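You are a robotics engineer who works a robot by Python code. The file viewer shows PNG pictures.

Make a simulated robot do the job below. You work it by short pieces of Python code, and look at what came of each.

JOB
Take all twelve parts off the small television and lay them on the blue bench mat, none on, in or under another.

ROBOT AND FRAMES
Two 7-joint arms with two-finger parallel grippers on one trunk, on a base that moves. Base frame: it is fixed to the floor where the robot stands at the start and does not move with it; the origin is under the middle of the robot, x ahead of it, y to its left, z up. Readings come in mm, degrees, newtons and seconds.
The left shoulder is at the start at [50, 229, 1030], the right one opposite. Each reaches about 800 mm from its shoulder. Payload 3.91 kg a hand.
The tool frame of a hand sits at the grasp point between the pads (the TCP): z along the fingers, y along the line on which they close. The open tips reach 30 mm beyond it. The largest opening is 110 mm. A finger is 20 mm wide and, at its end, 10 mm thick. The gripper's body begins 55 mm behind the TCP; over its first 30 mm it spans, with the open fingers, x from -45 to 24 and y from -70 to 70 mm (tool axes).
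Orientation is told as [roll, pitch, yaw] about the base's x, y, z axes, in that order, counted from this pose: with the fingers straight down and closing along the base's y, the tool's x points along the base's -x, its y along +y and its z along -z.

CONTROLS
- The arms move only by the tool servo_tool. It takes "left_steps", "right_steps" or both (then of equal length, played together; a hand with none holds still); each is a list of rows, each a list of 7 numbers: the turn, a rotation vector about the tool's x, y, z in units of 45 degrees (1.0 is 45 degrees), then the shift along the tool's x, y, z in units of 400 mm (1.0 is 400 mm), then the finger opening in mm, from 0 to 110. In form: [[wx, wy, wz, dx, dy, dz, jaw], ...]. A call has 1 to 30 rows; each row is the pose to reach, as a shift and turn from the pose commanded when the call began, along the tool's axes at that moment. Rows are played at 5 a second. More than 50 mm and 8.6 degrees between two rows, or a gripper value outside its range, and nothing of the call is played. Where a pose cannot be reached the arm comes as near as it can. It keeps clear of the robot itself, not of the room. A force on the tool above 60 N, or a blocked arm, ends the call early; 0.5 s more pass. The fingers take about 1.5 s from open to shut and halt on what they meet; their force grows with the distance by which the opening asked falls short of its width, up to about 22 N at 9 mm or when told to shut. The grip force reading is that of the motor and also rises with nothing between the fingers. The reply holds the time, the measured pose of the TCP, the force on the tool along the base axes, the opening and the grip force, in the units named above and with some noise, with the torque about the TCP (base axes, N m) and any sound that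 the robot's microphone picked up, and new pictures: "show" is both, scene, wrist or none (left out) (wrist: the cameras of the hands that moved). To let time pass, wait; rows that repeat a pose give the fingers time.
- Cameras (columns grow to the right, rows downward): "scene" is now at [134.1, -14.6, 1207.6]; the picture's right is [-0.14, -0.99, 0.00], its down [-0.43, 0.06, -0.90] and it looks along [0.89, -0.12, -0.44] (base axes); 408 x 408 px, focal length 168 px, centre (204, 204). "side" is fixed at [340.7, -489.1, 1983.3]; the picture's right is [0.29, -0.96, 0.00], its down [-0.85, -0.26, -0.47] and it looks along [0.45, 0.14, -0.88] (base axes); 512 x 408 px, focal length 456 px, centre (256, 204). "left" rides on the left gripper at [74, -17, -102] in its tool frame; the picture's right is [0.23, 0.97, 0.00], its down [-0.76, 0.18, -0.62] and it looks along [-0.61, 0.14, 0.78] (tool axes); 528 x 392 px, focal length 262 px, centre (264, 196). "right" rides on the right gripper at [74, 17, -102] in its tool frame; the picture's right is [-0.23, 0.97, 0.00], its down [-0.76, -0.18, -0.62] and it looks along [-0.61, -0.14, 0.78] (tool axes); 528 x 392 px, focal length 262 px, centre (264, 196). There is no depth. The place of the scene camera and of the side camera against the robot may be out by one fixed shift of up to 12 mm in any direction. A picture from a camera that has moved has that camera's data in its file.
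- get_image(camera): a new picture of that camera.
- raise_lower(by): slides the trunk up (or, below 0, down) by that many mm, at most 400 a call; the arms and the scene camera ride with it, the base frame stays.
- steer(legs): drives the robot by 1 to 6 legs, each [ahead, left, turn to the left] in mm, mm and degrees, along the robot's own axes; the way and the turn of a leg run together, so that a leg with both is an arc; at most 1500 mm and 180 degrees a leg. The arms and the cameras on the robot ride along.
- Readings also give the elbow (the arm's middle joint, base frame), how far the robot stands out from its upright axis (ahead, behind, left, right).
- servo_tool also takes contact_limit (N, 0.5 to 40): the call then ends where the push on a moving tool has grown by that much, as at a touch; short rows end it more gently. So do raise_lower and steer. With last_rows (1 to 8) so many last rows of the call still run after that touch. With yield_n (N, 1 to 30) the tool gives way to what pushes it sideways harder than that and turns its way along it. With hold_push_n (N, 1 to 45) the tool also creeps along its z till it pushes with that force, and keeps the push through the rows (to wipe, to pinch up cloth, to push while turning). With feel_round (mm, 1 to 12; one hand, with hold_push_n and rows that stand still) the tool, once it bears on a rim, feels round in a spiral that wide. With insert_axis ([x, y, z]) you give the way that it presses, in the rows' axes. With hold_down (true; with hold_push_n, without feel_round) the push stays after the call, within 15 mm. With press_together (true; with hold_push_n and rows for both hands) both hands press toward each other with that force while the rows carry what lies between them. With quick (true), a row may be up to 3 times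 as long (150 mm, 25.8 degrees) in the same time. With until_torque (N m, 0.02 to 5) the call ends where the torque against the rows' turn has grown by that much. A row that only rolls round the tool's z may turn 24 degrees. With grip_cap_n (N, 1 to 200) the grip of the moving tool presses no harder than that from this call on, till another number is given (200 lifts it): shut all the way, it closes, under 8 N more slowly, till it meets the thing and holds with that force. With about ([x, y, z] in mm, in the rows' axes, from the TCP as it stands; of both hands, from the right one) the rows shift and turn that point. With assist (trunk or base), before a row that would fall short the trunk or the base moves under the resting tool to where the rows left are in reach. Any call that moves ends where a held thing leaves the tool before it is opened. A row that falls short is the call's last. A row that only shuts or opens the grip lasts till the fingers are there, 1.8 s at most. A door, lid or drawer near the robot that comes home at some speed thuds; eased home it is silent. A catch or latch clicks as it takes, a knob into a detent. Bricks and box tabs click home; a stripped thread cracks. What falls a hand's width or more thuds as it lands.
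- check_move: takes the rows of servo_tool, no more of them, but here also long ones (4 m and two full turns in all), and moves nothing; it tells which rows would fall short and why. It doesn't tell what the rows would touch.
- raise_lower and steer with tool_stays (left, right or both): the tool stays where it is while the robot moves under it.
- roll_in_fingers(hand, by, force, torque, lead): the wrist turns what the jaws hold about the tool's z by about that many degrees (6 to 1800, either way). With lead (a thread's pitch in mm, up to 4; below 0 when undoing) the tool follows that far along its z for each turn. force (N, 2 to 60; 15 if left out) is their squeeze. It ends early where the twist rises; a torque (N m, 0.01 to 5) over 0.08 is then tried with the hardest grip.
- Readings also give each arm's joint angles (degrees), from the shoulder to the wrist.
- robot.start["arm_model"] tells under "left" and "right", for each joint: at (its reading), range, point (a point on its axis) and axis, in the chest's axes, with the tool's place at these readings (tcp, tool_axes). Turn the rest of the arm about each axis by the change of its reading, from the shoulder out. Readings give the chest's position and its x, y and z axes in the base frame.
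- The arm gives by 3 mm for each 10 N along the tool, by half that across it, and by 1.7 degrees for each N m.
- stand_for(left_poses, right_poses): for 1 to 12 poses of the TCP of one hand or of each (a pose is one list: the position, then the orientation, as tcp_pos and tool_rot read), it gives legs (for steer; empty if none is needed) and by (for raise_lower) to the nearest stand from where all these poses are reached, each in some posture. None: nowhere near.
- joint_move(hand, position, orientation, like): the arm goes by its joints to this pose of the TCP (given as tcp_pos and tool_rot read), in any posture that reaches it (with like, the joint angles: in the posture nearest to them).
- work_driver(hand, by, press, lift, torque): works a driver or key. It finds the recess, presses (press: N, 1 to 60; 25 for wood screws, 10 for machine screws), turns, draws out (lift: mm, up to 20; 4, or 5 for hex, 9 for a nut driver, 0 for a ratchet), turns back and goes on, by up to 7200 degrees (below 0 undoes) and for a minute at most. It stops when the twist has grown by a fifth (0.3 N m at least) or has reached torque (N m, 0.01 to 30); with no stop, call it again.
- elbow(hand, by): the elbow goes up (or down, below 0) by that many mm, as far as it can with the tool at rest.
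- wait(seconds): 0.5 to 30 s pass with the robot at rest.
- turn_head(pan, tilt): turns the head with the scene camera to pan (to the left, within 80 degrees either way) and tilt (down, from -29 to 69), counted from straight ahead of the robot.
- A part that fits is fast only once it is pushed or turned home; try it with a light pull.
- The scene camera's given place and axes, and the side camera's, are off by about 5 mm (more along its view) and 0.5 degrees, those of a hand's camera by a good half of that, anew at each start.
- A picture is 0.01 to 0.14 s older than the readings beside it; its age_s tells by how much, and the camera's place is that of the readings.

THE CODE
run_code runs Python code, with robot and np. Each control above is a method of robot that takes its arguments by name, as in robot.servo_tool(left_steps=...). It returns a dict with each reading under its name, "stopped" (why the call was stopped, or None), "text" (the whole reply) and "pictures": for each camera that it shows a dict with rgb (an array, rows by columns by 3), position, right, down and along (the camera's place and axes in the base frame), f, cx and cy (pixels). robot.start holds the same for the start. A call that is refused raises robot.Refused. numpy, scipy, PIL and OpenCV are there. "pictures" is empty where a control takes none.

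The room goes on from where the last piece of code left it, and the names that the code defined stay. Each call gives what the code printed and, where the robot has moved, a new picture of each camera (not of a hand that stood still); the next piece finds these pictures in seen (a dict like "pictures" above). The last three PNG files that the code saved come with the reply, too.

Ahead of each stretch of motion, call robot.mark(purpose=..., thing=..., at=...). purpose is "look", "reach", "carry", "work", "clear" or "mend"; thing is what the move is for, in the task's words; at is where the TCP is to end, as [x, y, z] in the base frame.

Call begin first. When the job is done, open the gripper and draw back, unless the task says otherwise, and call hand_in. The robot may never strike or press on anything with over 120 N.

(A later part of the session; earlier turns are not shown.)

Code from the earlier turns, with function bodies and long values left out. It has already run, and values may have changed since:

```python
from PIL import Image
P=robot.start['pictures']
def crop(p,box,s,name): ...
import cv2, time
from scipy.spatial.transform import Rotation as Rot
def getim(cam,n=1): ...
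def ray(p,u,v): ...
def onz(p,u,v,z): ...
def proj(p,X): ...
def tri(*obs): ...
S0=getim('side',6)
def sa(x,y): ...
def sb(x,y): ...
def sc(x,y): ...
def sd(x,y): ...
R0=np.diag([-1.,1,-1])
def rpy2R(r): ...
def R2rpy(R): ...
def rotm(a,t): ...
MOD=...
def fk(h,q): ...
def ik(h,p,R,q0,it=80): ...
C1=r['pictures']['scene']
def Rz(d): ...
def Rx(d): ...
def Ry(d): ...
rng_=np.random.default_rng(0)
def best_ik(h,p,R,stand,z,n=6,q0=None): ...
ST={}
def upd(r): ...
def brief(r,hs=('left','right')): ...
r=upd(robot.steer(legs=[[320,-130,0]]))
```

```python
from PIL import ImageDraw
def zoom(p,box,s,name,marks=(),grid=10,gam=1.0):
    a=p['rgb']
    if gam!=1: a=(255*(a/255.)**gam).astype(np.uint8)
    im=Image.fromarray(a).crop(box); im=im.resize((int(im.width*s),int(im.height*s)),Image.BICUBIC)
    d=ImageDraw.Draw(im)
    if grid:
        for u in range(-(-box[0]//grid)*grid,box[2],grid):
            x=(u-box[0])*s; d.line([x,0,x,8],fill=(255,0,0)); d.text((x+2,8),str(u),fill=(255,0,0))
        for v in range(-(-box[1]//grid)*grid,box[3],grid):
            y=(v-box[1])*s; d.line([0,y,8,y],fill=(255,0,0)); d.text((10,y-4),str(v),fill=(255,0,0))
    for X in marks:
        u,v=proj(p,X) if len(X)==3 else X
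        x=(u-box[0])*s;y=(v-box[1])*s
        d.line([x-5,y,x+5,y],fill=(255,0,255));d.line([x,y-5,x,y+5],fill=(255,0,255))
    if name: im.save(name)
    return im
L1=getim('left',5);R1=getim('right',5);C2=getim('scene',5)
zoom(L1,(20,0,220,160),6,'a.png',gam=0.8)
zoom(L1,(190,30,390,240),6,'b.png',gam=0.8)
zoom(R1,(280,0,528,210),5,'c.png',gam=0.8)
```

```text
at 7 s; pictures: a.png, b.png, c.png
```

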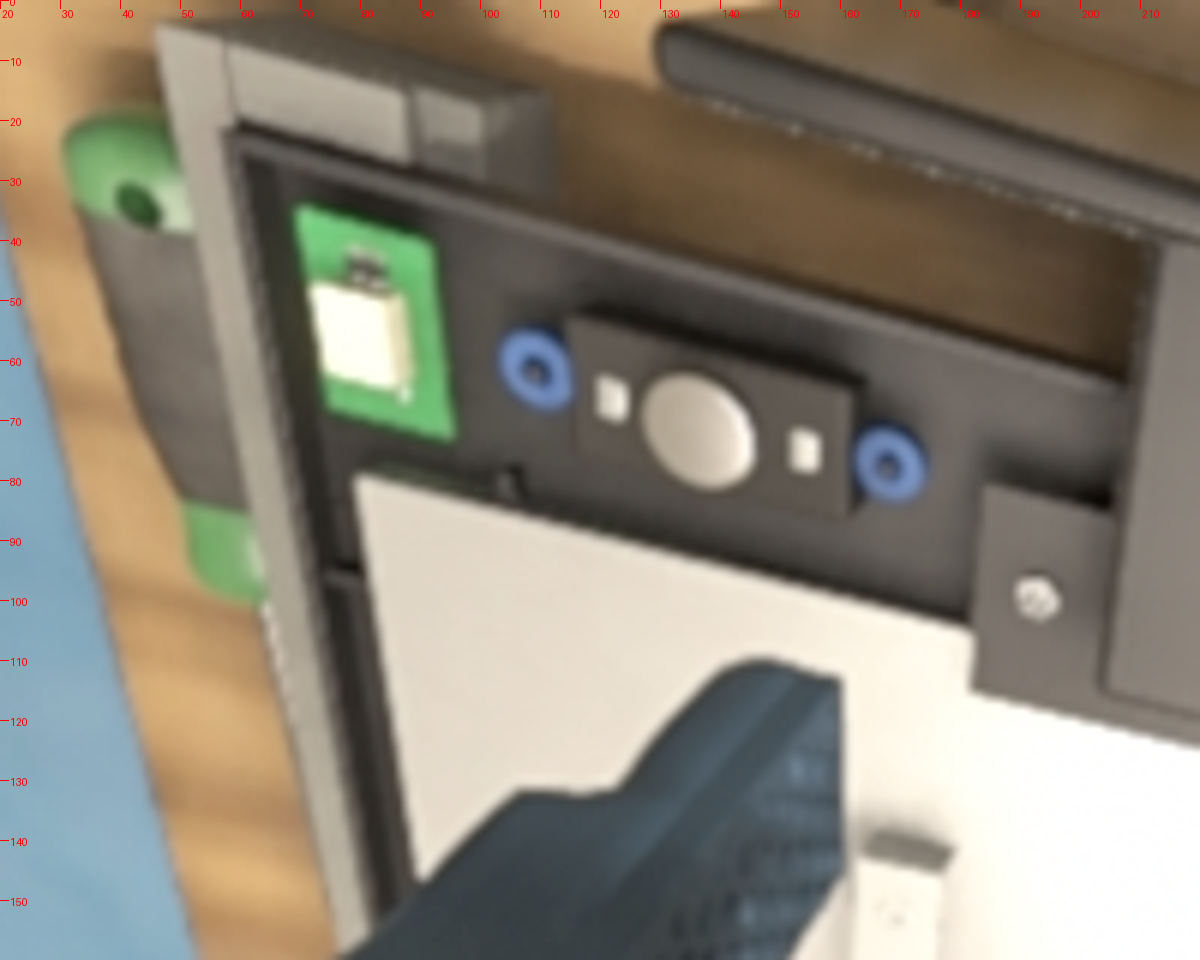

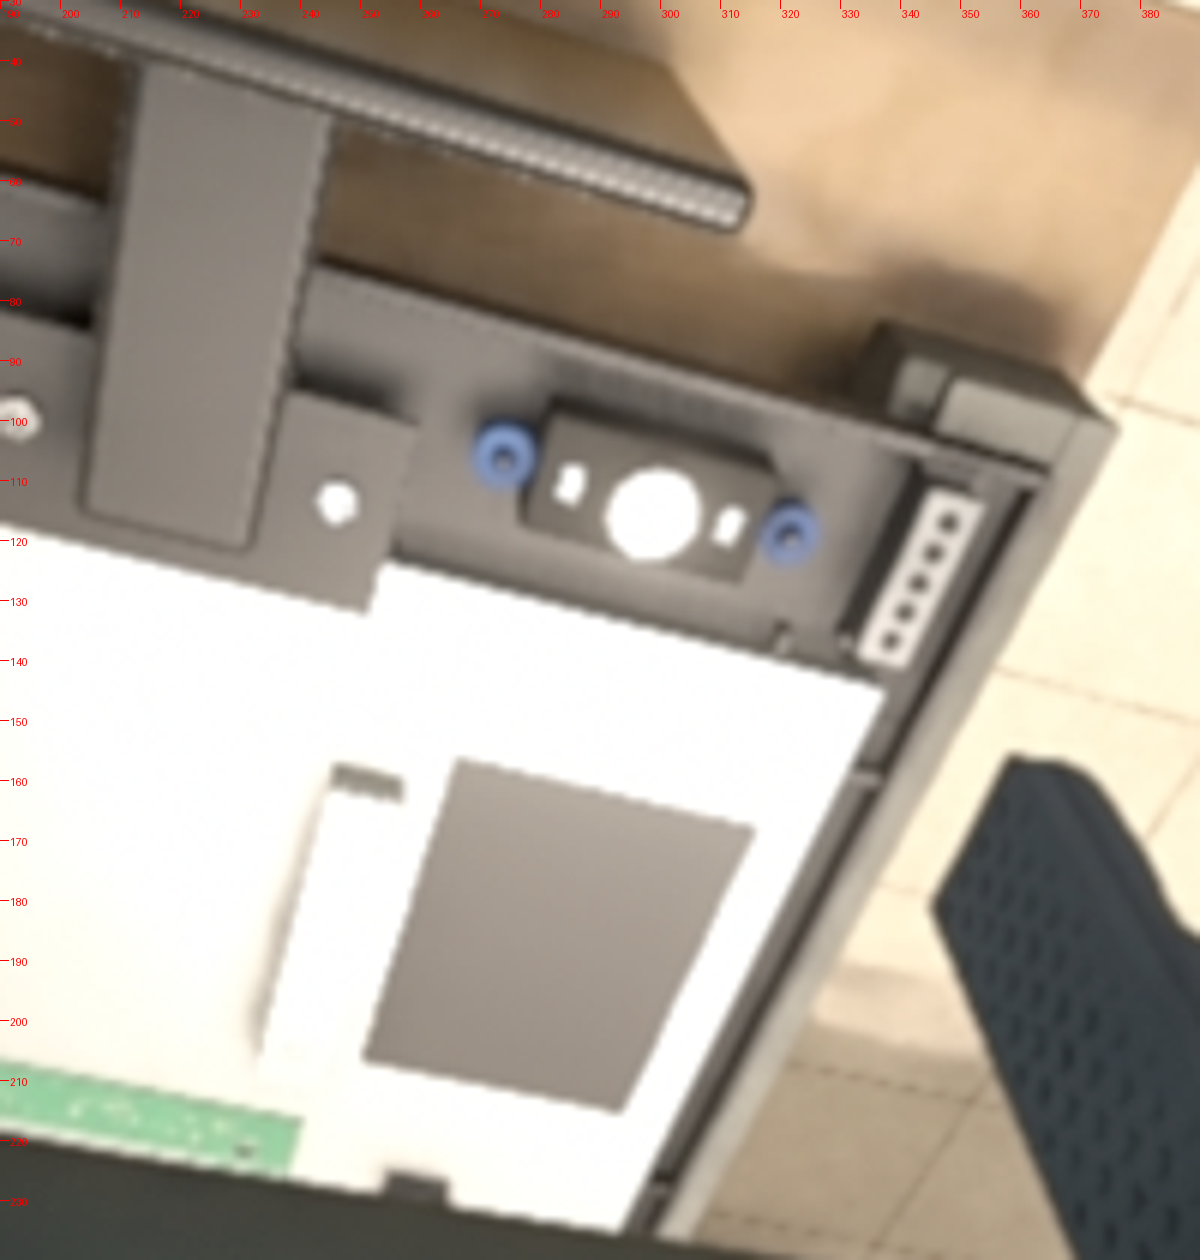

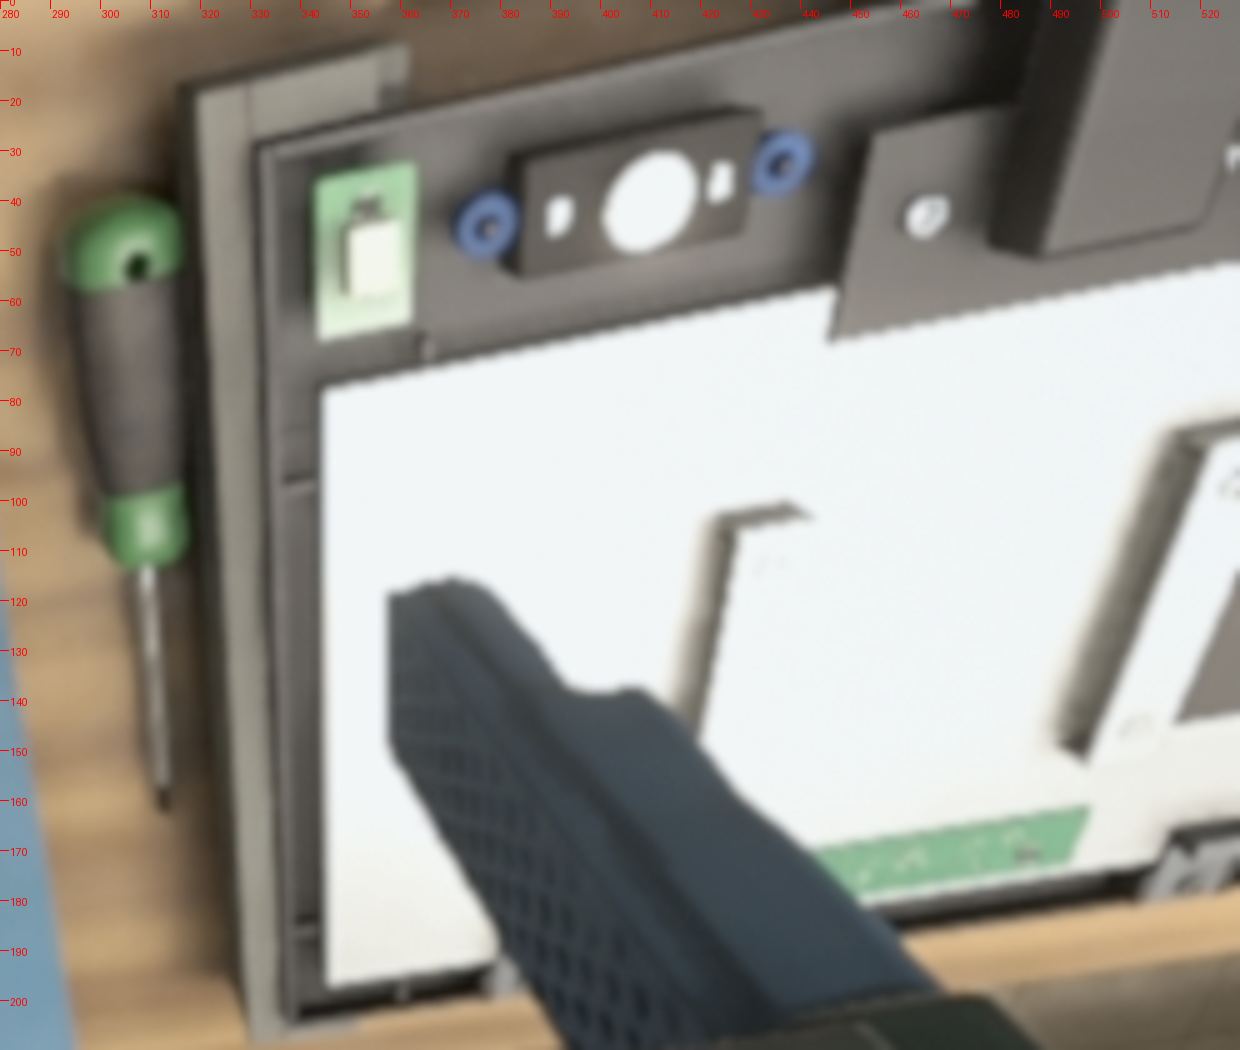

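```python
OBS={}
def ob(name,p,u,v): OBS.setdefault(name,[]).append((p,u,v))
L1['cam']='left';R1['cam']='right';S0['cam']='side';C2['cam']='scene'
for n,a,b in [('ir1',(69.3,34.3),(342.8,36)),('ir2',(92,40.2),(363.3,32)),('ir3',(95.7,73.2),(362.5,64.3)),('ir4',(74.5,67.5),(343.5,68)),
 ('gRo',(109.2,61.4),(377.3,45)),('gRi',(168.4,77.2),(436.5,32.5)),('magR',(136.5,71.7),(410,40.2)),('scrR',(192.8,99.5),(465.3,43.3)),
 ('pNR',(79.3,79.3),(344.4,77.8)),('plFR',(181.7,114.8),(445.6,68.5)),('plNR',(184.3,80.8),(454.6,26.4)),('neckFR',(203.7,114.5),(488,51.3)),
 ('tabRo',(122,66.3),(392,43.2)),('tabRi',(154.2,75),(424,36.2)),('greenNL',(240.5,216.3),(498.3,161)),('greyFR',(250.3,206.3),(515.3,144.6))]:
    ob(n,L1,*a);ob(n,R1,*b);print(n,tri(*OBS[n]))
print('hole',tri((L1,43,34),(R1,307.3,53.3)))
print('spk top corners',tri((L1,115,52),(R1,384.5,31)),tri((L1,161,63.5),(R1,432,22)),tri((L1,159.5,86),(R1,428.5,46)),tri((L1,116.5,75.5),(R1,384,55.5)))
print('ir conn',tri((L1,72,47),(R1,349.5,45.3)),tri((L1,86,65),(R1,360,58.3)))
print('cradle corner',tri((L1,46,4.5),(R1,319,18.5)),'bezel corner',tri((L1,57.5,21.5),(R1,330.5,28.5)))
def T(h,st=None):
    st=st or ST; return np.array(st[h+'_tcp_pos'],float),rpy2R(st[h+'_tool_rot'])
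for h,p in (('left',L1),('right',R1)):
    t,R=T(h)
    ms=[t+R@np.array([x,y,30]) for x in(-10,10) for y in(-55,55)]
    print(h,[proj(p,m) for m in ms])
    zoom(p,(110,90,420,220),4,h+'.png',marks=ms,gam=0.6)
```

```text
ir1 (array([ 740.43, -239.11,  868.55]), [0.9, 0.9])
ir2 (array([ 741.03, -214.42,  868.63]), [1.4, 1.4])
ir3 (array([ 778.05, -215.22,  869.51]), [1.3, 1.3])
ir4 (array([ 777.21, -239.76,  869.6 ]), [1.2, 1.2])
gRo (array([ 759.51, -197.14,  869.39]), [1.1, 1.1])
gRi (array([ 761.24, -126.44,  868.92]), [1.3, 1.3])
magR (array([ 760.61, -161.67,  878.82]), [1.1, 1.1])
scrR (array([779.6 , -93.03, 875.54]), [1.3, 1.3])
pNR (array([ 791.33, -238.23,  866.74]), [0.7, 0.7])
plFR (array([ 807.07, -107.54,  869.45]), [1.5, 1.5])
plNR (array([ 759.78, -106.41,  869.8 ]), [0.6, 0.6])
neckFR (array([789.48, -74.83, 892.23]), [1.6, 1.6])
tabRo (array([ 760.41, -180.71,  873.28]), [1.2, 1.2])
tabRi (array([ 761.34, -142.7 ,  872.76]), [1.1, 1.1])
greenNL (array([978.1 ,   7.33, 868.74]), [2.0, 2.0])
greyFR (array([946.72,  19.35, 873.24]), [2.6, 2.6])
hole (array([ 753.71, -282.29,  848.43]), [1.3, 1.3])
spk top corners (array([ 746.4 , -189.12,  869.43]), [0.5, 0.5]) (array([ 747.32, -134.94,  871.01]), [2.1, 2.1]) (array([ 773.3 , -136.05,  873.59]), [1.4, 1.4]) (array([ 773.28, -189.  ,  871.84]), [0.8, 0.8])
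ir conn (array([ 750.78, -233.4 ,  877.6 ]), [0.8, 0.8]) (array([ 767.86, -220.82,  877.85]), [1.3, 1.3])
cradle corner (array([ 717.74, -264.66,  858.13]), [0.2, 0.2]) bezel corner (array([ 730.63, -252.5 ,  863.62]), [0.1, 0.1])
left [array([162.62, 149.49]), array([344.31, 185.39]), array([162.33, 115.88]), array([358.64, 158.12])]
right [array([178.17, 187.44]), array([358.85, 151.78]), array([163.4 , 160.42]), array([358.57, 118.49])]
at 7 s; pictures: left.png, right.png
```

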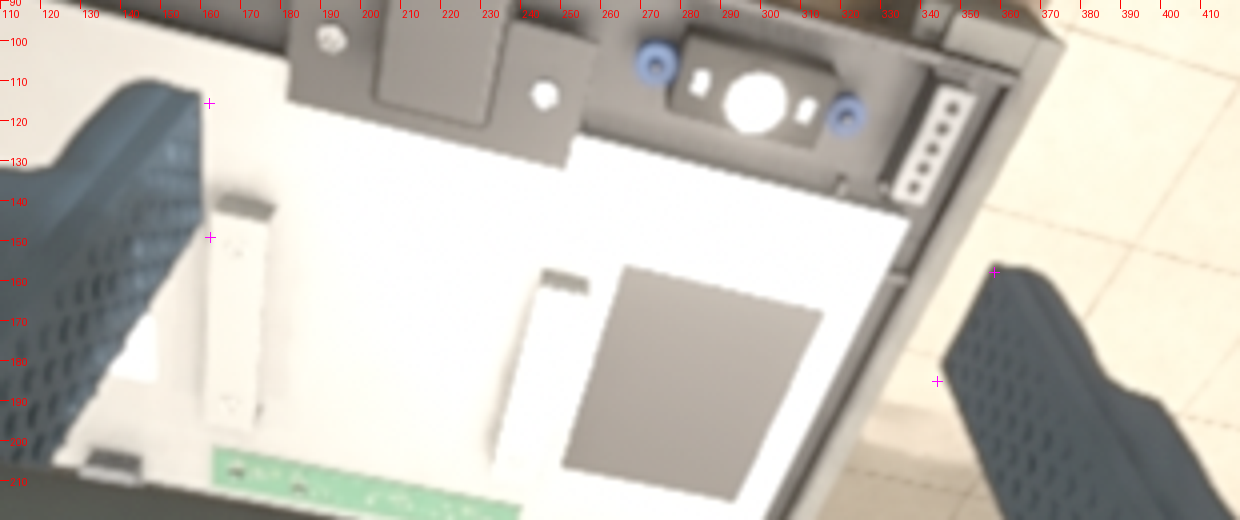

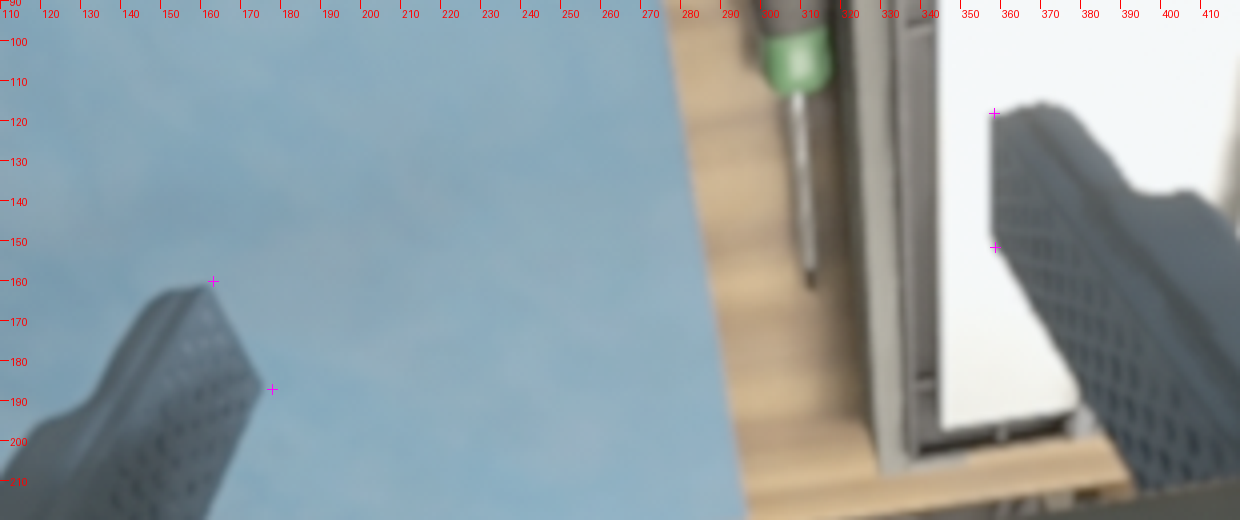

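```python
def onplane(p,u,v,P0,n):
    o,d=ray(p,u,v); return o+d*((P0-o)@n)/(d@n)
t,R=T('right')
for uv in [(358,119),(370,115.5),(378,118),(385,127),(393,138),(400,139),(408,138),(418,148),(428,159),(445,172),(467,198),(161.5,161.5),(150,163),(144,168),(133,188),(122,194),(116,198),(76,258)]:
    print(uv,R.T@(onplane(R1,*uv,t+R[:,0]*9.5,R[:,0])-t))
print('driver')
for uv,z in [((305,39),833),((292.5,55),833),((316.5,50),833),((300.5,105),833),((317.5,105),833),((309.3,113),832),((311,140),831),((312.7,162),830)]:
    print(uv,onz(R1,*uv,z))
print('cradle top edge',[onz(R1,*uv,858) for uv in [(319,18.5),(322.5,105),(326,160),(329,207)]])
print('cradle foot',[onz(R1,*uv,817) for uv in [(315.5,18),(319,125),(322.5,170)]])
zoom(R1,(285,30,350,170),9,'a.png',gam=0.7)
zoom(C2,(215,170,275,235),14,'b.png',gam=0.7)
```

```text
(358, 119) [ 9.5  54.87 30.59]
(370, 115.5) [ 9.5  61.27 31.65]
(378, 118) [ 9.5  63.74 26.93]
(385, 127) [ 9.5  63.42 16.23]
(393, 138) [ 9.5  62.87  4.94]
(400, 139) [ 9.5  65.05  2.96]
(408, 138) [ 9.5  68.16  2.48]
(418, 148) [ 9.5  68.31 -6.52]
(428, 159) [  9.5   68.15 -15.1 ]
(445, 172) [  9.5   69.43 -24.44]
(467, 198) [  9.5   68.59 -38.63]
(161.5, 161.5) [  9.5  -56.5   30.17]
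(150, 163) [  9.5  -64.27  31.42]
(144, 168) [  9.5  -66.31  26.72]
(133, 188) [  9.5  -64.89   7.14]
(122, 194) [  9.5  -69.49   3.47]
(116, 198) [  9.5  -71.61   0.85]
(76, 258) [  9.5  -70.71 -36.44]
driver
(305, 39) [ 740.1  -281.51  833.  ]
(292.5, 55) [ 755.8  -301.15  833.  ]
(316.5, 50) [ 756.89 -267.42  833.  ]
(300.5, 105) [ 828.77 -299.47  833.  ]
(317.5, 105) [ 834.63 -273.2   833.  ]
(309.3, 113) [ 845.15 -287.23  832.  ]
(311, 140) [ 894.07 -289.61  831.  ]
(312.7, 162) [ 939.71 -291.25  830.  ]
cradle top edge [array([ 717.97, -264.61,  858.  ]), array([ 826.48, -269.06,  858.  ]), array([ 922.79, -270.86,  858.  ]), array([1031.59, -272.87,  858.  ])]
cradle foot [array([ 721.12, -262.87,  817.  ]), array([ 876.19, -271.89,  817.  ]), array([ 970.28, -273.46,  817.  ])]
at 7 s; pictures: a.png, b.png
```

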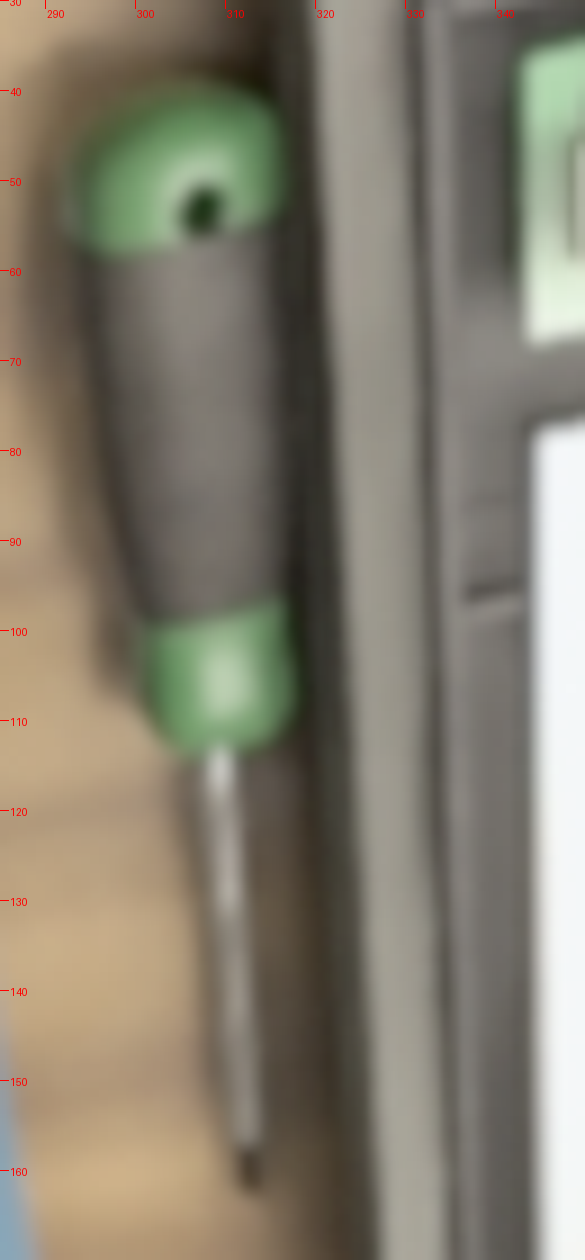

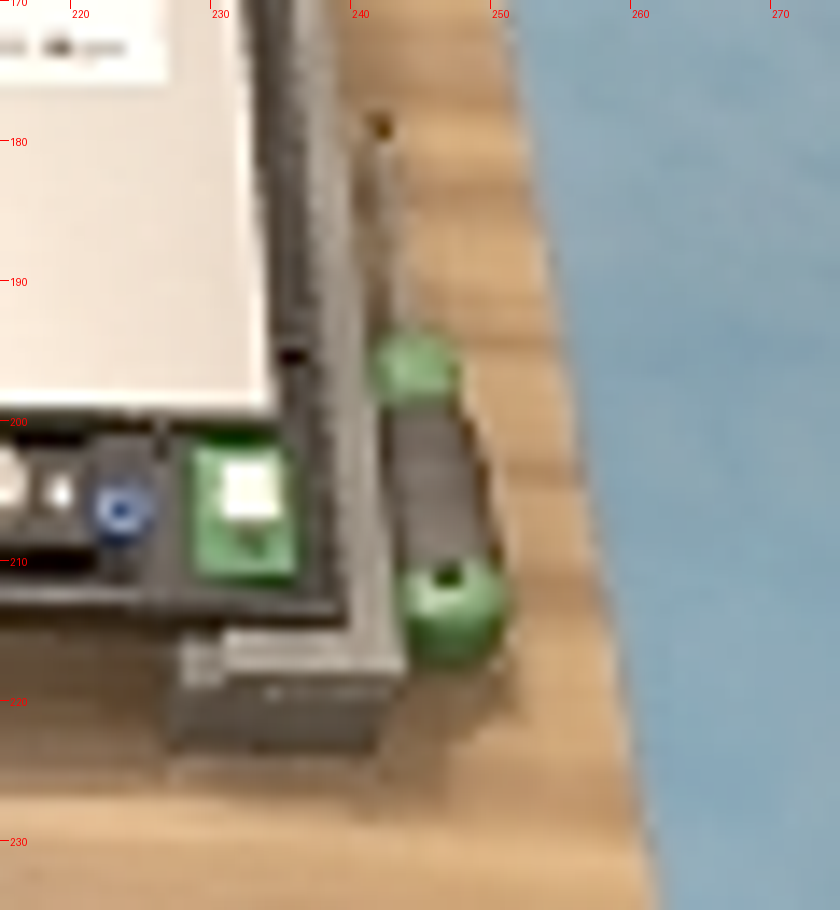

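```python
from scipy.spatial.transform import Slerp
def dense(h,wps,blend=40,start=None):
    t0,Rs=start if start else T(h)
    j0=JAW[h]
    ps=[t0];Rl=[Rs];js=[j0]
    for w in wps:
        ps.append(np.array(w[0],float) if w[0] is not None else ps[-1]);Rl.append(w[1] if w[1] is not None else Rl[-1]);js.append(w[2] if len(w)>2 and w[2] is not None else js[-1])
    n=len(ps)-1
    def lerp(i,a):
        rv=Rot.from_matrix(Rl[i].T@Rl[i+1]).as_rotvec()
        return ps[i]+(ps[i+1]-ps[i])*a,Rl[i]@Rot.from_rotvec(rv*a).as_matrix(),js[i]+(js[i+1]-js[i])*a
    def mix(A,B,a):
        return A[0]+(B[0]-A[0])*a,A[1]@Rot.from_rotvec(Rot.from_matrix(A[1].T@B[1]).as_rotvec()*a).as_matrix(),A[2]+(B[2]-A[2])*a
    Ls=[max(np.linalg.norm(ps[i+1]-ps[i]),1e-6) for i in range(n)]
    bl=blend if hasattr(blend,'__len__') else [blend]*n
    out=[]
    for i in range(n):
        a0=0 if i==0 else min(.5,bl[i-1]/Ls[i]); a1=1 if i==n-1 else 1-min(.5,bl[i]/Ls[i])
        for a in np.linspace(a0,a1,30): out.append(lerp(i,a))
        if i<n-1:
            A=lerp(i,a1);B=lerp(i,1);C=lerp(i+1,min(.5,bl[i]/Ls[i+1]))
            for a in np.linspace(0,1,20): out.append(mix(mix(A,B,a),mix(B,C,a),a))
    return out,mix
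def plan(h,wps,v=38,w=7,blend=40,N=None,jv=16,start=None):
    D,mix=dense(h,wps,blend,start)
    ds=[max(np.linalg.norm(b[0]-a[0])/v,np.degrees(Rot.from_matrix(a[1].T@b[1]).magnitude())/w,abs(b[2]-a[2])/jv,1e-9) for a,b in zip(D,D[1:])]
    s=np.r_[0,np.cumsum(ds)];S=s[-1]
    if N is None: N=max(2,int(np.ceil(S+min(2.5,S))))
    ta=min(2.5,N/2);vm=S/(N-ta)
    def prof(t): return .5*vm/ta*t*t if t<ta else (S-.5*vm/ta*(N-t)**2 if t>N-ta else vm*(t-ta/2))
    out=[]
    for k in range(1,N+1):
        x=min(prof(k),S);i=min(np.searchsorted(s,x,side='right')-1,len(D)-2)
        out.append(mix(D[i],D[i+1],np.clip((x-s[i])/(s[i+1]-s[i]),0,1)))
    return out
def torows(poses,t0,Rs):
    return [[*map(float,np.degrees(Rot.from_matrix(Rs.T@R).as_rotvec())/45),*map(float,Rs.T@(p-t0)/400),float(np.clip(j,0,110))] for p,R,j in poses]
JAW={'left':110.,'right':110.}
def check(left=None,right=None,**k):
    kw={}
    pl={h:plan(h,w,**k) for h,w in (('left',left),('right',right)) if w}
    N=min(30,max(len(x) for x in pl.values()))
    for h,w in (('left',left),('right',right)):
        if w: kw[h+'_steps']=torows(plan(h,w,N=N,**k),*T(h))
    r=robot.check_move(**kw); print('check:',r['text']); return r
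def go(left=None,right=None,v=38,w=7,blend=40,hold=0,quiet=False,jv=16,**kw):
    W={h:x for h,x in (('left',left),('right',right)) if x}
    N=max(len(plan(h,x,v,w,blend,jv=jv)) for h,x in W.items())
    PL={h:plan(h,x,v,w,blend,N,jv=jv) for h,x in W.items()}
    for h in PL: PL[h]+= [PL[h][-1]]*hold
    N+=hold; ref={h:T(h) for h in W}
    nc=-(-N//30); sz=-(-N//nc)
    for i in range(0,N,sz):
        a={h+'_steps':torows(PL[h][i:i+sz],*ref[h]) for h in W}
        r=upd(robot.servo_tool(**a,**kw))
        for h in W: ref[h]=PL[h][min(i+sz,N)-1][:2]; JAW[h]=PL[h][min(i+sz,N)-1][2]
        if r['stopped']: break
    if not quiet or r['stopped']: brief(r,tuple(W))
    return r
def jaw(h,j,quiet=False,**kw):
    r=upd(robot.servo_tool(**{h+'_steps':[[0,0,0,0,0,0,j]]},**kw)); JAW[h]=j
    if not quiet: brief(r,(h,))
    return r
def snap(cam,n=4):
    p=getim(cam,n);p['cam']=cam
    if cam in('left','right'): p['tcp']=T(cam)
    return p
L1['tcp']=T('left');R1['tcp']=T('right')
Rg=Rz(-2.4)@Rx(10)@R0
shaft=np.array([862,-288,831.5])
tg=shaft-Rg[:,2]*23
pre=tg-Rg[:,2]*110
print(tg,pre)
check(right=[(pre,Rg,15),(tg,Rg,15)])
robot.mark(purpose='reach',thing='screwdriver',at=tg.round().tolist())
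r=go(right=[(pre+[-10,-3,50],Rg,30),(pre,Rg,15)])
R2=snap('right')
zoom(R2,(150,0,450,220),4,'a.png',marks=[shaft,[845.15,-287.23,832],[939.7,-291.25,830]],gam=0.8)
```

```text
[ 861.83 -291.99  854.15] [ 861.03 -311.07  962.48]
check: every row is in reach
t 9.6 stopped: None | base [316.7, -128.2, 0.8] chest z 1224.6
  right [863.6, -312.5, 958.9] [10.1, 0.1, -2.5] F [-0.4, 0.0, 1.3] M [0.0, -0.01, -0.02] w 14.6 g 0.6 q [90, 36, -106, 78, -79, 68, -138]
  >> right joints allow a turn about the tool's z of: [320.0, -30.0]
at 10 s; pictures: scene, right, side, a.png
```

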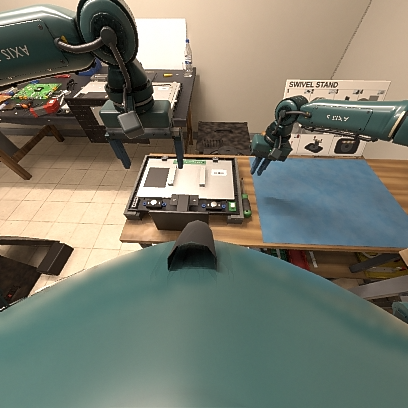

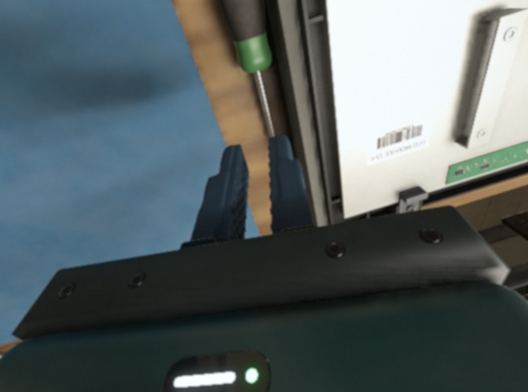

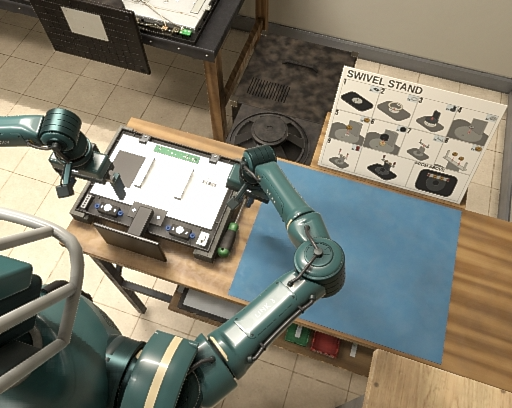

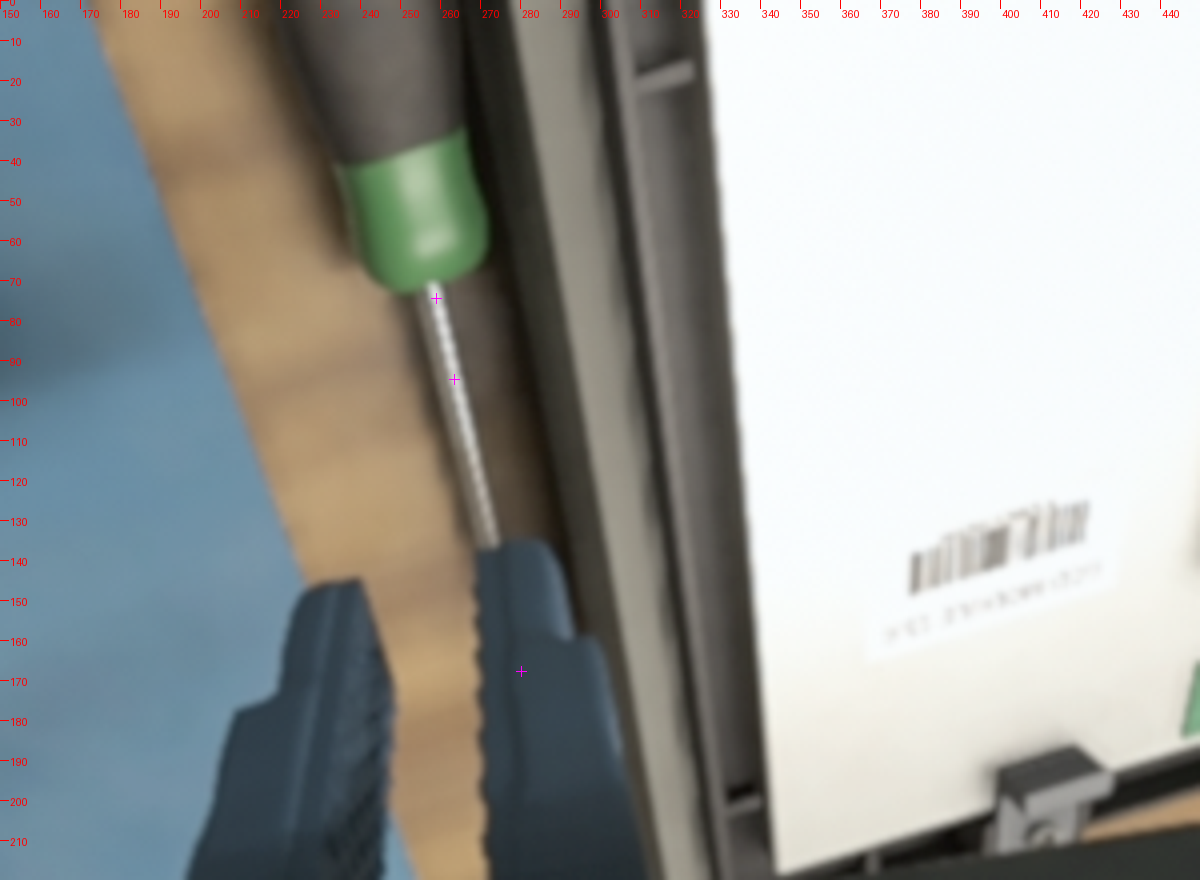

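```python
r=robot.get_image(camera='right'); print(r.keys()); print(r['text'])
r=upd(robot.wait(seconds=0.5)); brief(r)
for p in (L1,R1,R2):
    t,R=p['tcp']; print(R.T@(p['position']-t), R.T@p['along'],p['position'])
p=getim('left');t,R=T('left');print(R.T@(p['position']-t),p['position'])
zoom(R2,(340,0,528,225),5,'a.png',gam=1.2)
```

```text
dict_keys(['stopped', 'text', 'taken', 'pictures'])
taken
t 10.1 stopped: None | base [316.7, -128.2, 0.8] chest z 1224.6
  left [716.2, -14.2, 1121.4] [0.0, -0.1, 0.7] F [0.2, -0.6, 0.7] M [-0.01, -0.03, 0.03] w 110.1 g 0.1 q [102, 36, -87, 111, -78, 95, -105]
  right [863.5, -312.5, 959.0] [10.1, 0.1, -2.5] F [0.5, -0.1, 0.4] M [0.01, 0.0, 0.01] w 14.6 g 0.0 q [90, 36, -106, 78, -79, 68, -138]
[  72.72  -15.51 -101.83] [-0.61  0.14  0.78] [ 643.2  -29.7 1223. ]
[  73.3    19.17 -101.2 ] [-0.61 -0.14  0.78] [ 672.9 -324.8 1247. ]
[  73.78   19.05 -104.14] [-0.61 -0.14  0.78] [ 790.1 -308.8 1064.9]
[  71.53  -16.33 -101.62] [ 644.7  -31.4 1222.9]
at 10 s; pictures: scene, side, a.png
```

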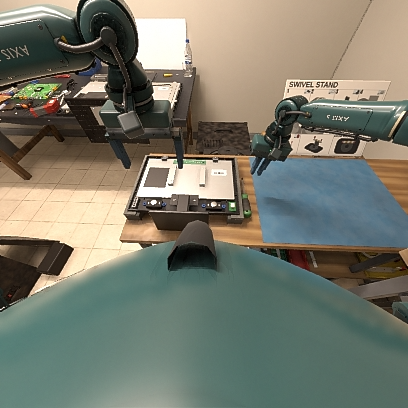

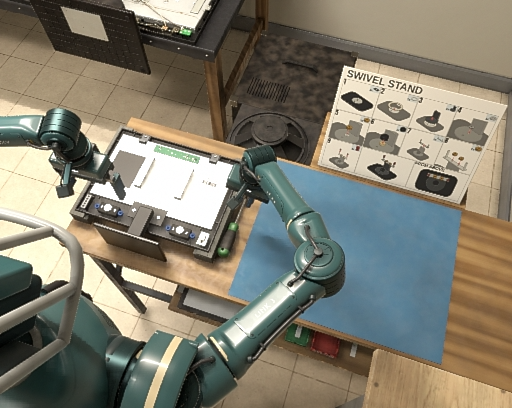

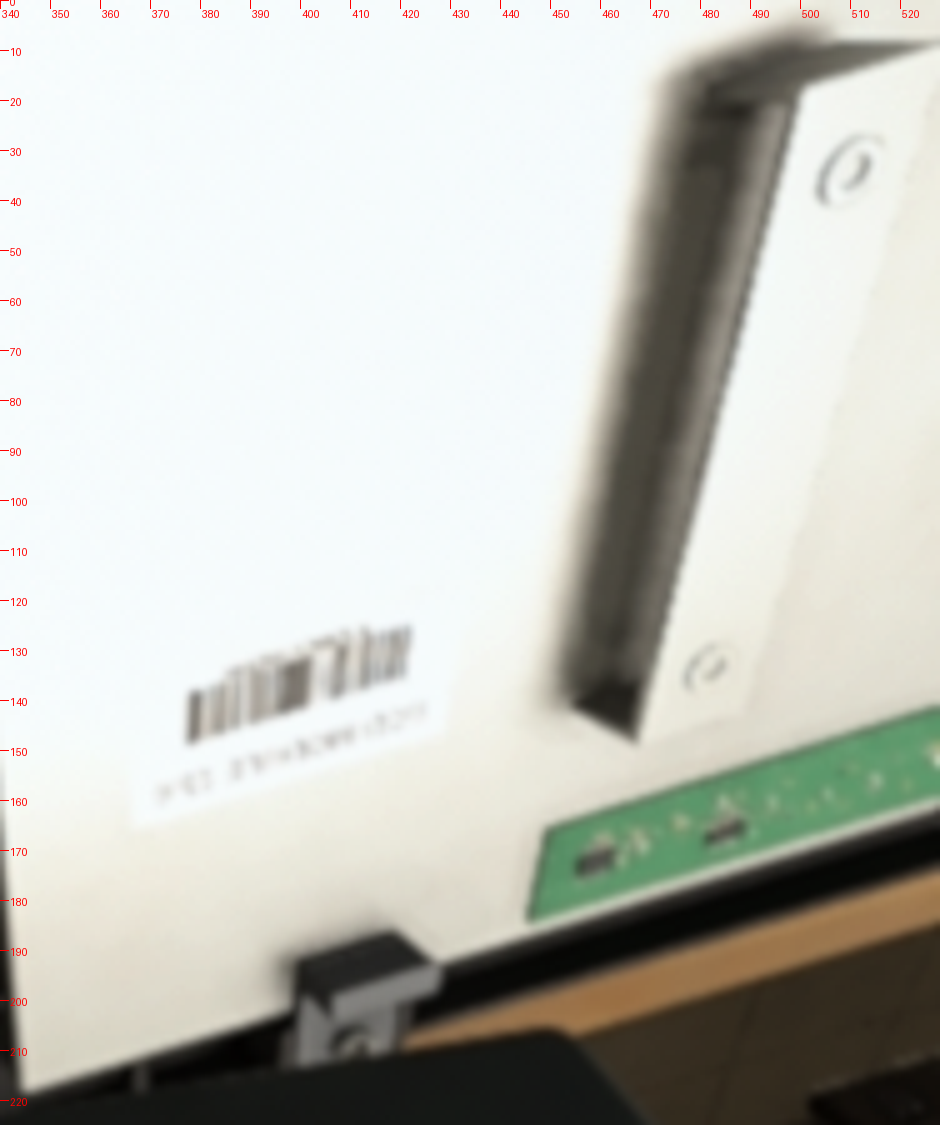

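```python
L2=snap('left',5)
def gray(p): return cv2.cvtColor(p['rgb'],cv2.COLOR_RGB2GRAY).astype(np.float32)
def track(pa,pb,u,v,r=10):
    a=gray(pa);b=gray(pb);u0,v0=int(u),int(v)
    ta=a[v0-r:v0+r,u0-r:u0+r];tb=b[v0-r-4:v0+r+4,u0-r-4:u0+r+4]
    M=np.array([[1,0,4],[0,1,4]],np.float32)
    _,M=cv2.findTransformECC(ta,tb,M,cv2.MOTION_TRANSLATION,(3,100,1e-6),None,1)
    return M[:,2]-4
for n in ('gRo','gRi','scrR','plFR'):
    X,_=tri(*OBS[n]);_,u,v=OBS[n][0]
    print(n,'pred',proj(L2,X)-proj(L1,X),'seen',track(L1,L2,u,v))
print(L1['position'],L2['position'],L1['along'].tolist(),L2['along'].tolist())
for h in ('left','right'):
    q=ST[h+'_joint angles'];P_,R_,_,_=fk(h,q);Rc=np.array(ST['chest axes']).T
    print(h,np.array(ST['chest position'])+Rz(ST['robot x, y, heading'][2])@P_,ST[h+'_tcp_pos'])
print(ST['chest position'],ST['chest axes'])
for i in range(3): print(getim('right')['position'])
```

```text
gRo pred [ 1.01 -0.19] seen [ 0.07 -1.11]
gRi pred [ 1.07 -0.17] seen [ 0.25 -1.  ]
scrR pred [ 1.08 -0.14] seen [ 0.2  -0.83]
plFR pred [ 0.99 -0.08] seen [ 0.33 -0.73]
[ 643.2  -29.7 1223. ] [ 644.7  -31.4 1222.9] [0.6067, 0.1483, -0.781] [0.6049, 0.1489, -0.7823]
left [ 717.3   -12.65 1120.29] [716.2, -14.2, 1121.4]
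right [ 864.52 -310.63  957.48] [863.5, -312.5, 959.0]
[317.2, -130.2, 1224.6] [[0.9999, 0.0118, 0.0], [-0.0118, 0.9999, 0.0], [0.0, 0.0, 1.0]]
[ 790.  -308.7 1064.9]
[ 790.  -308.7 1064.9]
[ 790.  -308.7 1064.9]
at 10 s; pictures: none, as the robot has not moved
```

```python
MNT={'left':np.array([74.,-17,-102]),'right':np.array([74.,17,-102])}
def camR(p): return np.array([p['right'],p['down'],p['along']]).T
CR={h:rpy2R(robot.start[h+'_tool_rot']).T@camR(P[h]) for h in MNT}
print(CR)
def TC(p):
    h=p['cam'];R=camR(p)@CR[h].T;U,_,V=np.linalg.svd(R);R=U@V
    return p['position']-R@MNT[h],R
print(TC(R2)[0],R2rpy(TC(R2)[1]))
print('wall top',[onz(R2,*uv,858) for uv in [(278.5,5),(287.5,70),(298,140)]],'foot',[onz(R2,*uv,816) for uv in [(279,85),(289.5,130)]])
print('shaft',[onz(R2,*uv,831.5) for uv in [(257.5,72),(264.3,102),(271.7,134)]])
print('collar',onz(R2,238.5,58,832),onz(R2,272,54,832))
shaft=np.array([860,-288.0,831.5])
tg=shaft-Rg[:,2]*23-Rg[:,1]*2.5
off=T('right')[0]-TC(R2)[0]
r=go(right=[(tg-Rg[:,2]*38+off,Rg,15)])
R3=snap('right')
print(TC(R3)[0],tg-Rg[:,2]*38)
zoom(R3,(180,20,360,220),6,'a.png',marks=[shaft,[845.15,-287.23,832],[939.7,-291.25,830]],gam=0.8)
```

```text
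{'left': array([[ 0.23, -0.76, -0.61],
       [ 0.97,  0.18,  0.14],
       [ 0.  , -0.62,  0.78]]), 'right': array([[-0.23, -0.76, -0.61],
       [ 0.97, -0.18, -0.14],
       [-0.  , -0.62,  0.78]])}
[ 864.01 -311.07  961.46] [ 9.95  0.03 -2.44]
wall top [array([ 802.52, -265.61,  858.  ]), array([ 842.37, -268.4 ,  858.  ]), array([ 900.39, -271.74,  858.  ])] foot [array([ 862.93, -270.65,  816.  ]), array([ 908.8 , -270.59,  816.  ])]
shaft [array([ 842.84, -287.94,  831.5 ]), array([ 868.13, -289.13,  831.5 ]), array([ 899.4 , -290.46,  831.5 ])]
collar [ 828.3 -299.6  832. ] [ 833.54 -272.95  832.  ]
t 11.3 stopped: None | base [316.7, -128.2, 0.8] chest z 1224.6
  right [858.4, -301.7, 889.3] [10.1, 0.2, -2.5] F [1.2, -0.3, 1.3] M [0.0, -0.01, 0.02] w 14.6 g 0.1 q [83, 33, -107, 74, -82, 62, -138]
  >> right joints allow a turn about the tool's z of: [320.0, -30.0]
[ 859.17 -301.6   890.52] [ 859.45 -301.04  891.14]
at 11 s; pictures: scene, right, side, a.png
```

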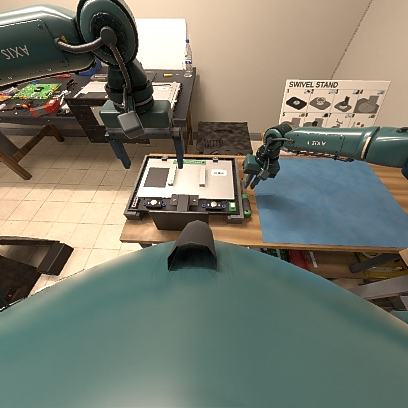

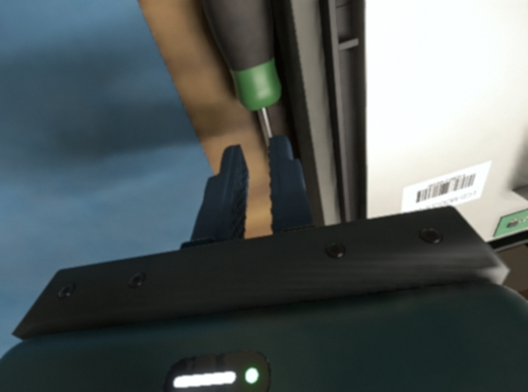

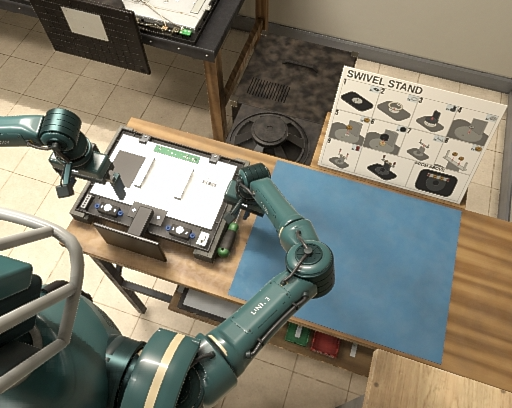

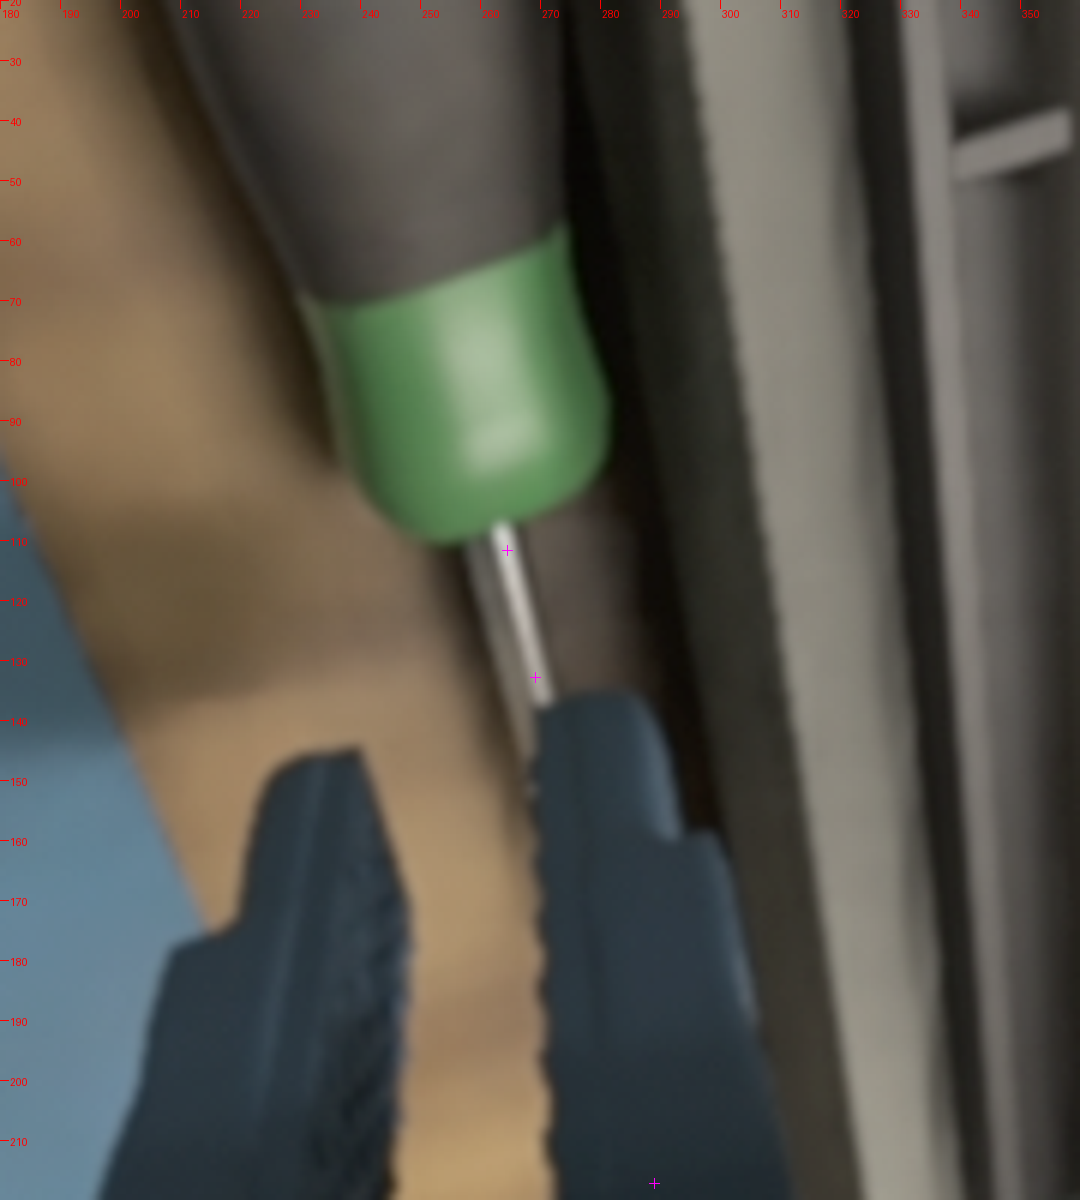

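```python
def intool(p,X): t,R=TC(p); return R.T@(np.array(X)-t)
def tool_on(p,u,v,ax,val):
    t,R=TC(p); return R.T@(onplane(p,u,v,t+R[:,ax]*val,R[:,ax])-t)
print('fingers',tool_on(R3,240,144.5,2,30),tool_on(R3,269,138,2,30),tool_on(R3,248.3,171,2,30),'outer',tool_on(R3,291,148,0,9.5),tool_on(R3,222,158,0,9.5))
print('shaft',[intool(R3,onz(R3,*uv,831.5)) for uv in [(262.3,110),(267.3,131)]])
W=[onz(R3,*uv,858) for uv in [(297.5,40),(308,120),(323.5,215)]];print('wall',W,[intool(R3,w) for w in W],[intool(R3,[w[0],w[1],825]) for w in W])
```

```text
fingers [ 10.59 -11.47  30.  ] [10.76  5.08 30.  ] [ -7.34 -11.58  30.  ] outer [ 9.5  15.92 16.25] [  9.5  -21.16  20.85]
shaft [array([15.81,  2.37, 60.34]), array([ 1.39,  2.34, 60.33])]
wall [array([ 808.53, -265.51,  858.  ]), array([ 847.91, -267.26,  858.  ]), array([ 921.83, -268.35,  858.  ])] [array([52.07, 27.84, 37.93]), array([12.65, 27.74, 37.87]), array([-61.25,  29.73,  38.14])] [array([52.03, 22.16, 70.43]), array([12.62, 22.06, 70.38]), array([-61.28,  24.05,  70.65])]
at 11 s; pictures: none, as the robot has not moved
```

```python
def rel(h,d,Rn=None,j=None):
    t,R=T(h); return (t+R@np.array(d,float),R if Rn is None else Rn,j)
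r=go(right=[rel('right',[0,2.6,12],Rg),rel('right',[0,2.6,37.5],Rg)],v=8,blend=5,contact_limit=6)
R4=snap('right')
zoom(R4,(180,60,360,240),6,'a.png',gam=0.7)
```

```text
t 13.5 stopped: None | base [316.7, -128.2, 0.8] chest z 1225.3
  right [857.8, -291.9, 854.6] [10.0, -0.4, -2.4] F [-0.3, 0.8, -0.2] M [-0.01, -0.02, 0.02] w 14.6 g 0.0 q [80, 30, -109, 70, -82, 57, -139]
  >> right joints allow a turn about the tool's z of: [320.0, -30.0]
at 13 s; pictures: scene, right, side, a.png
```

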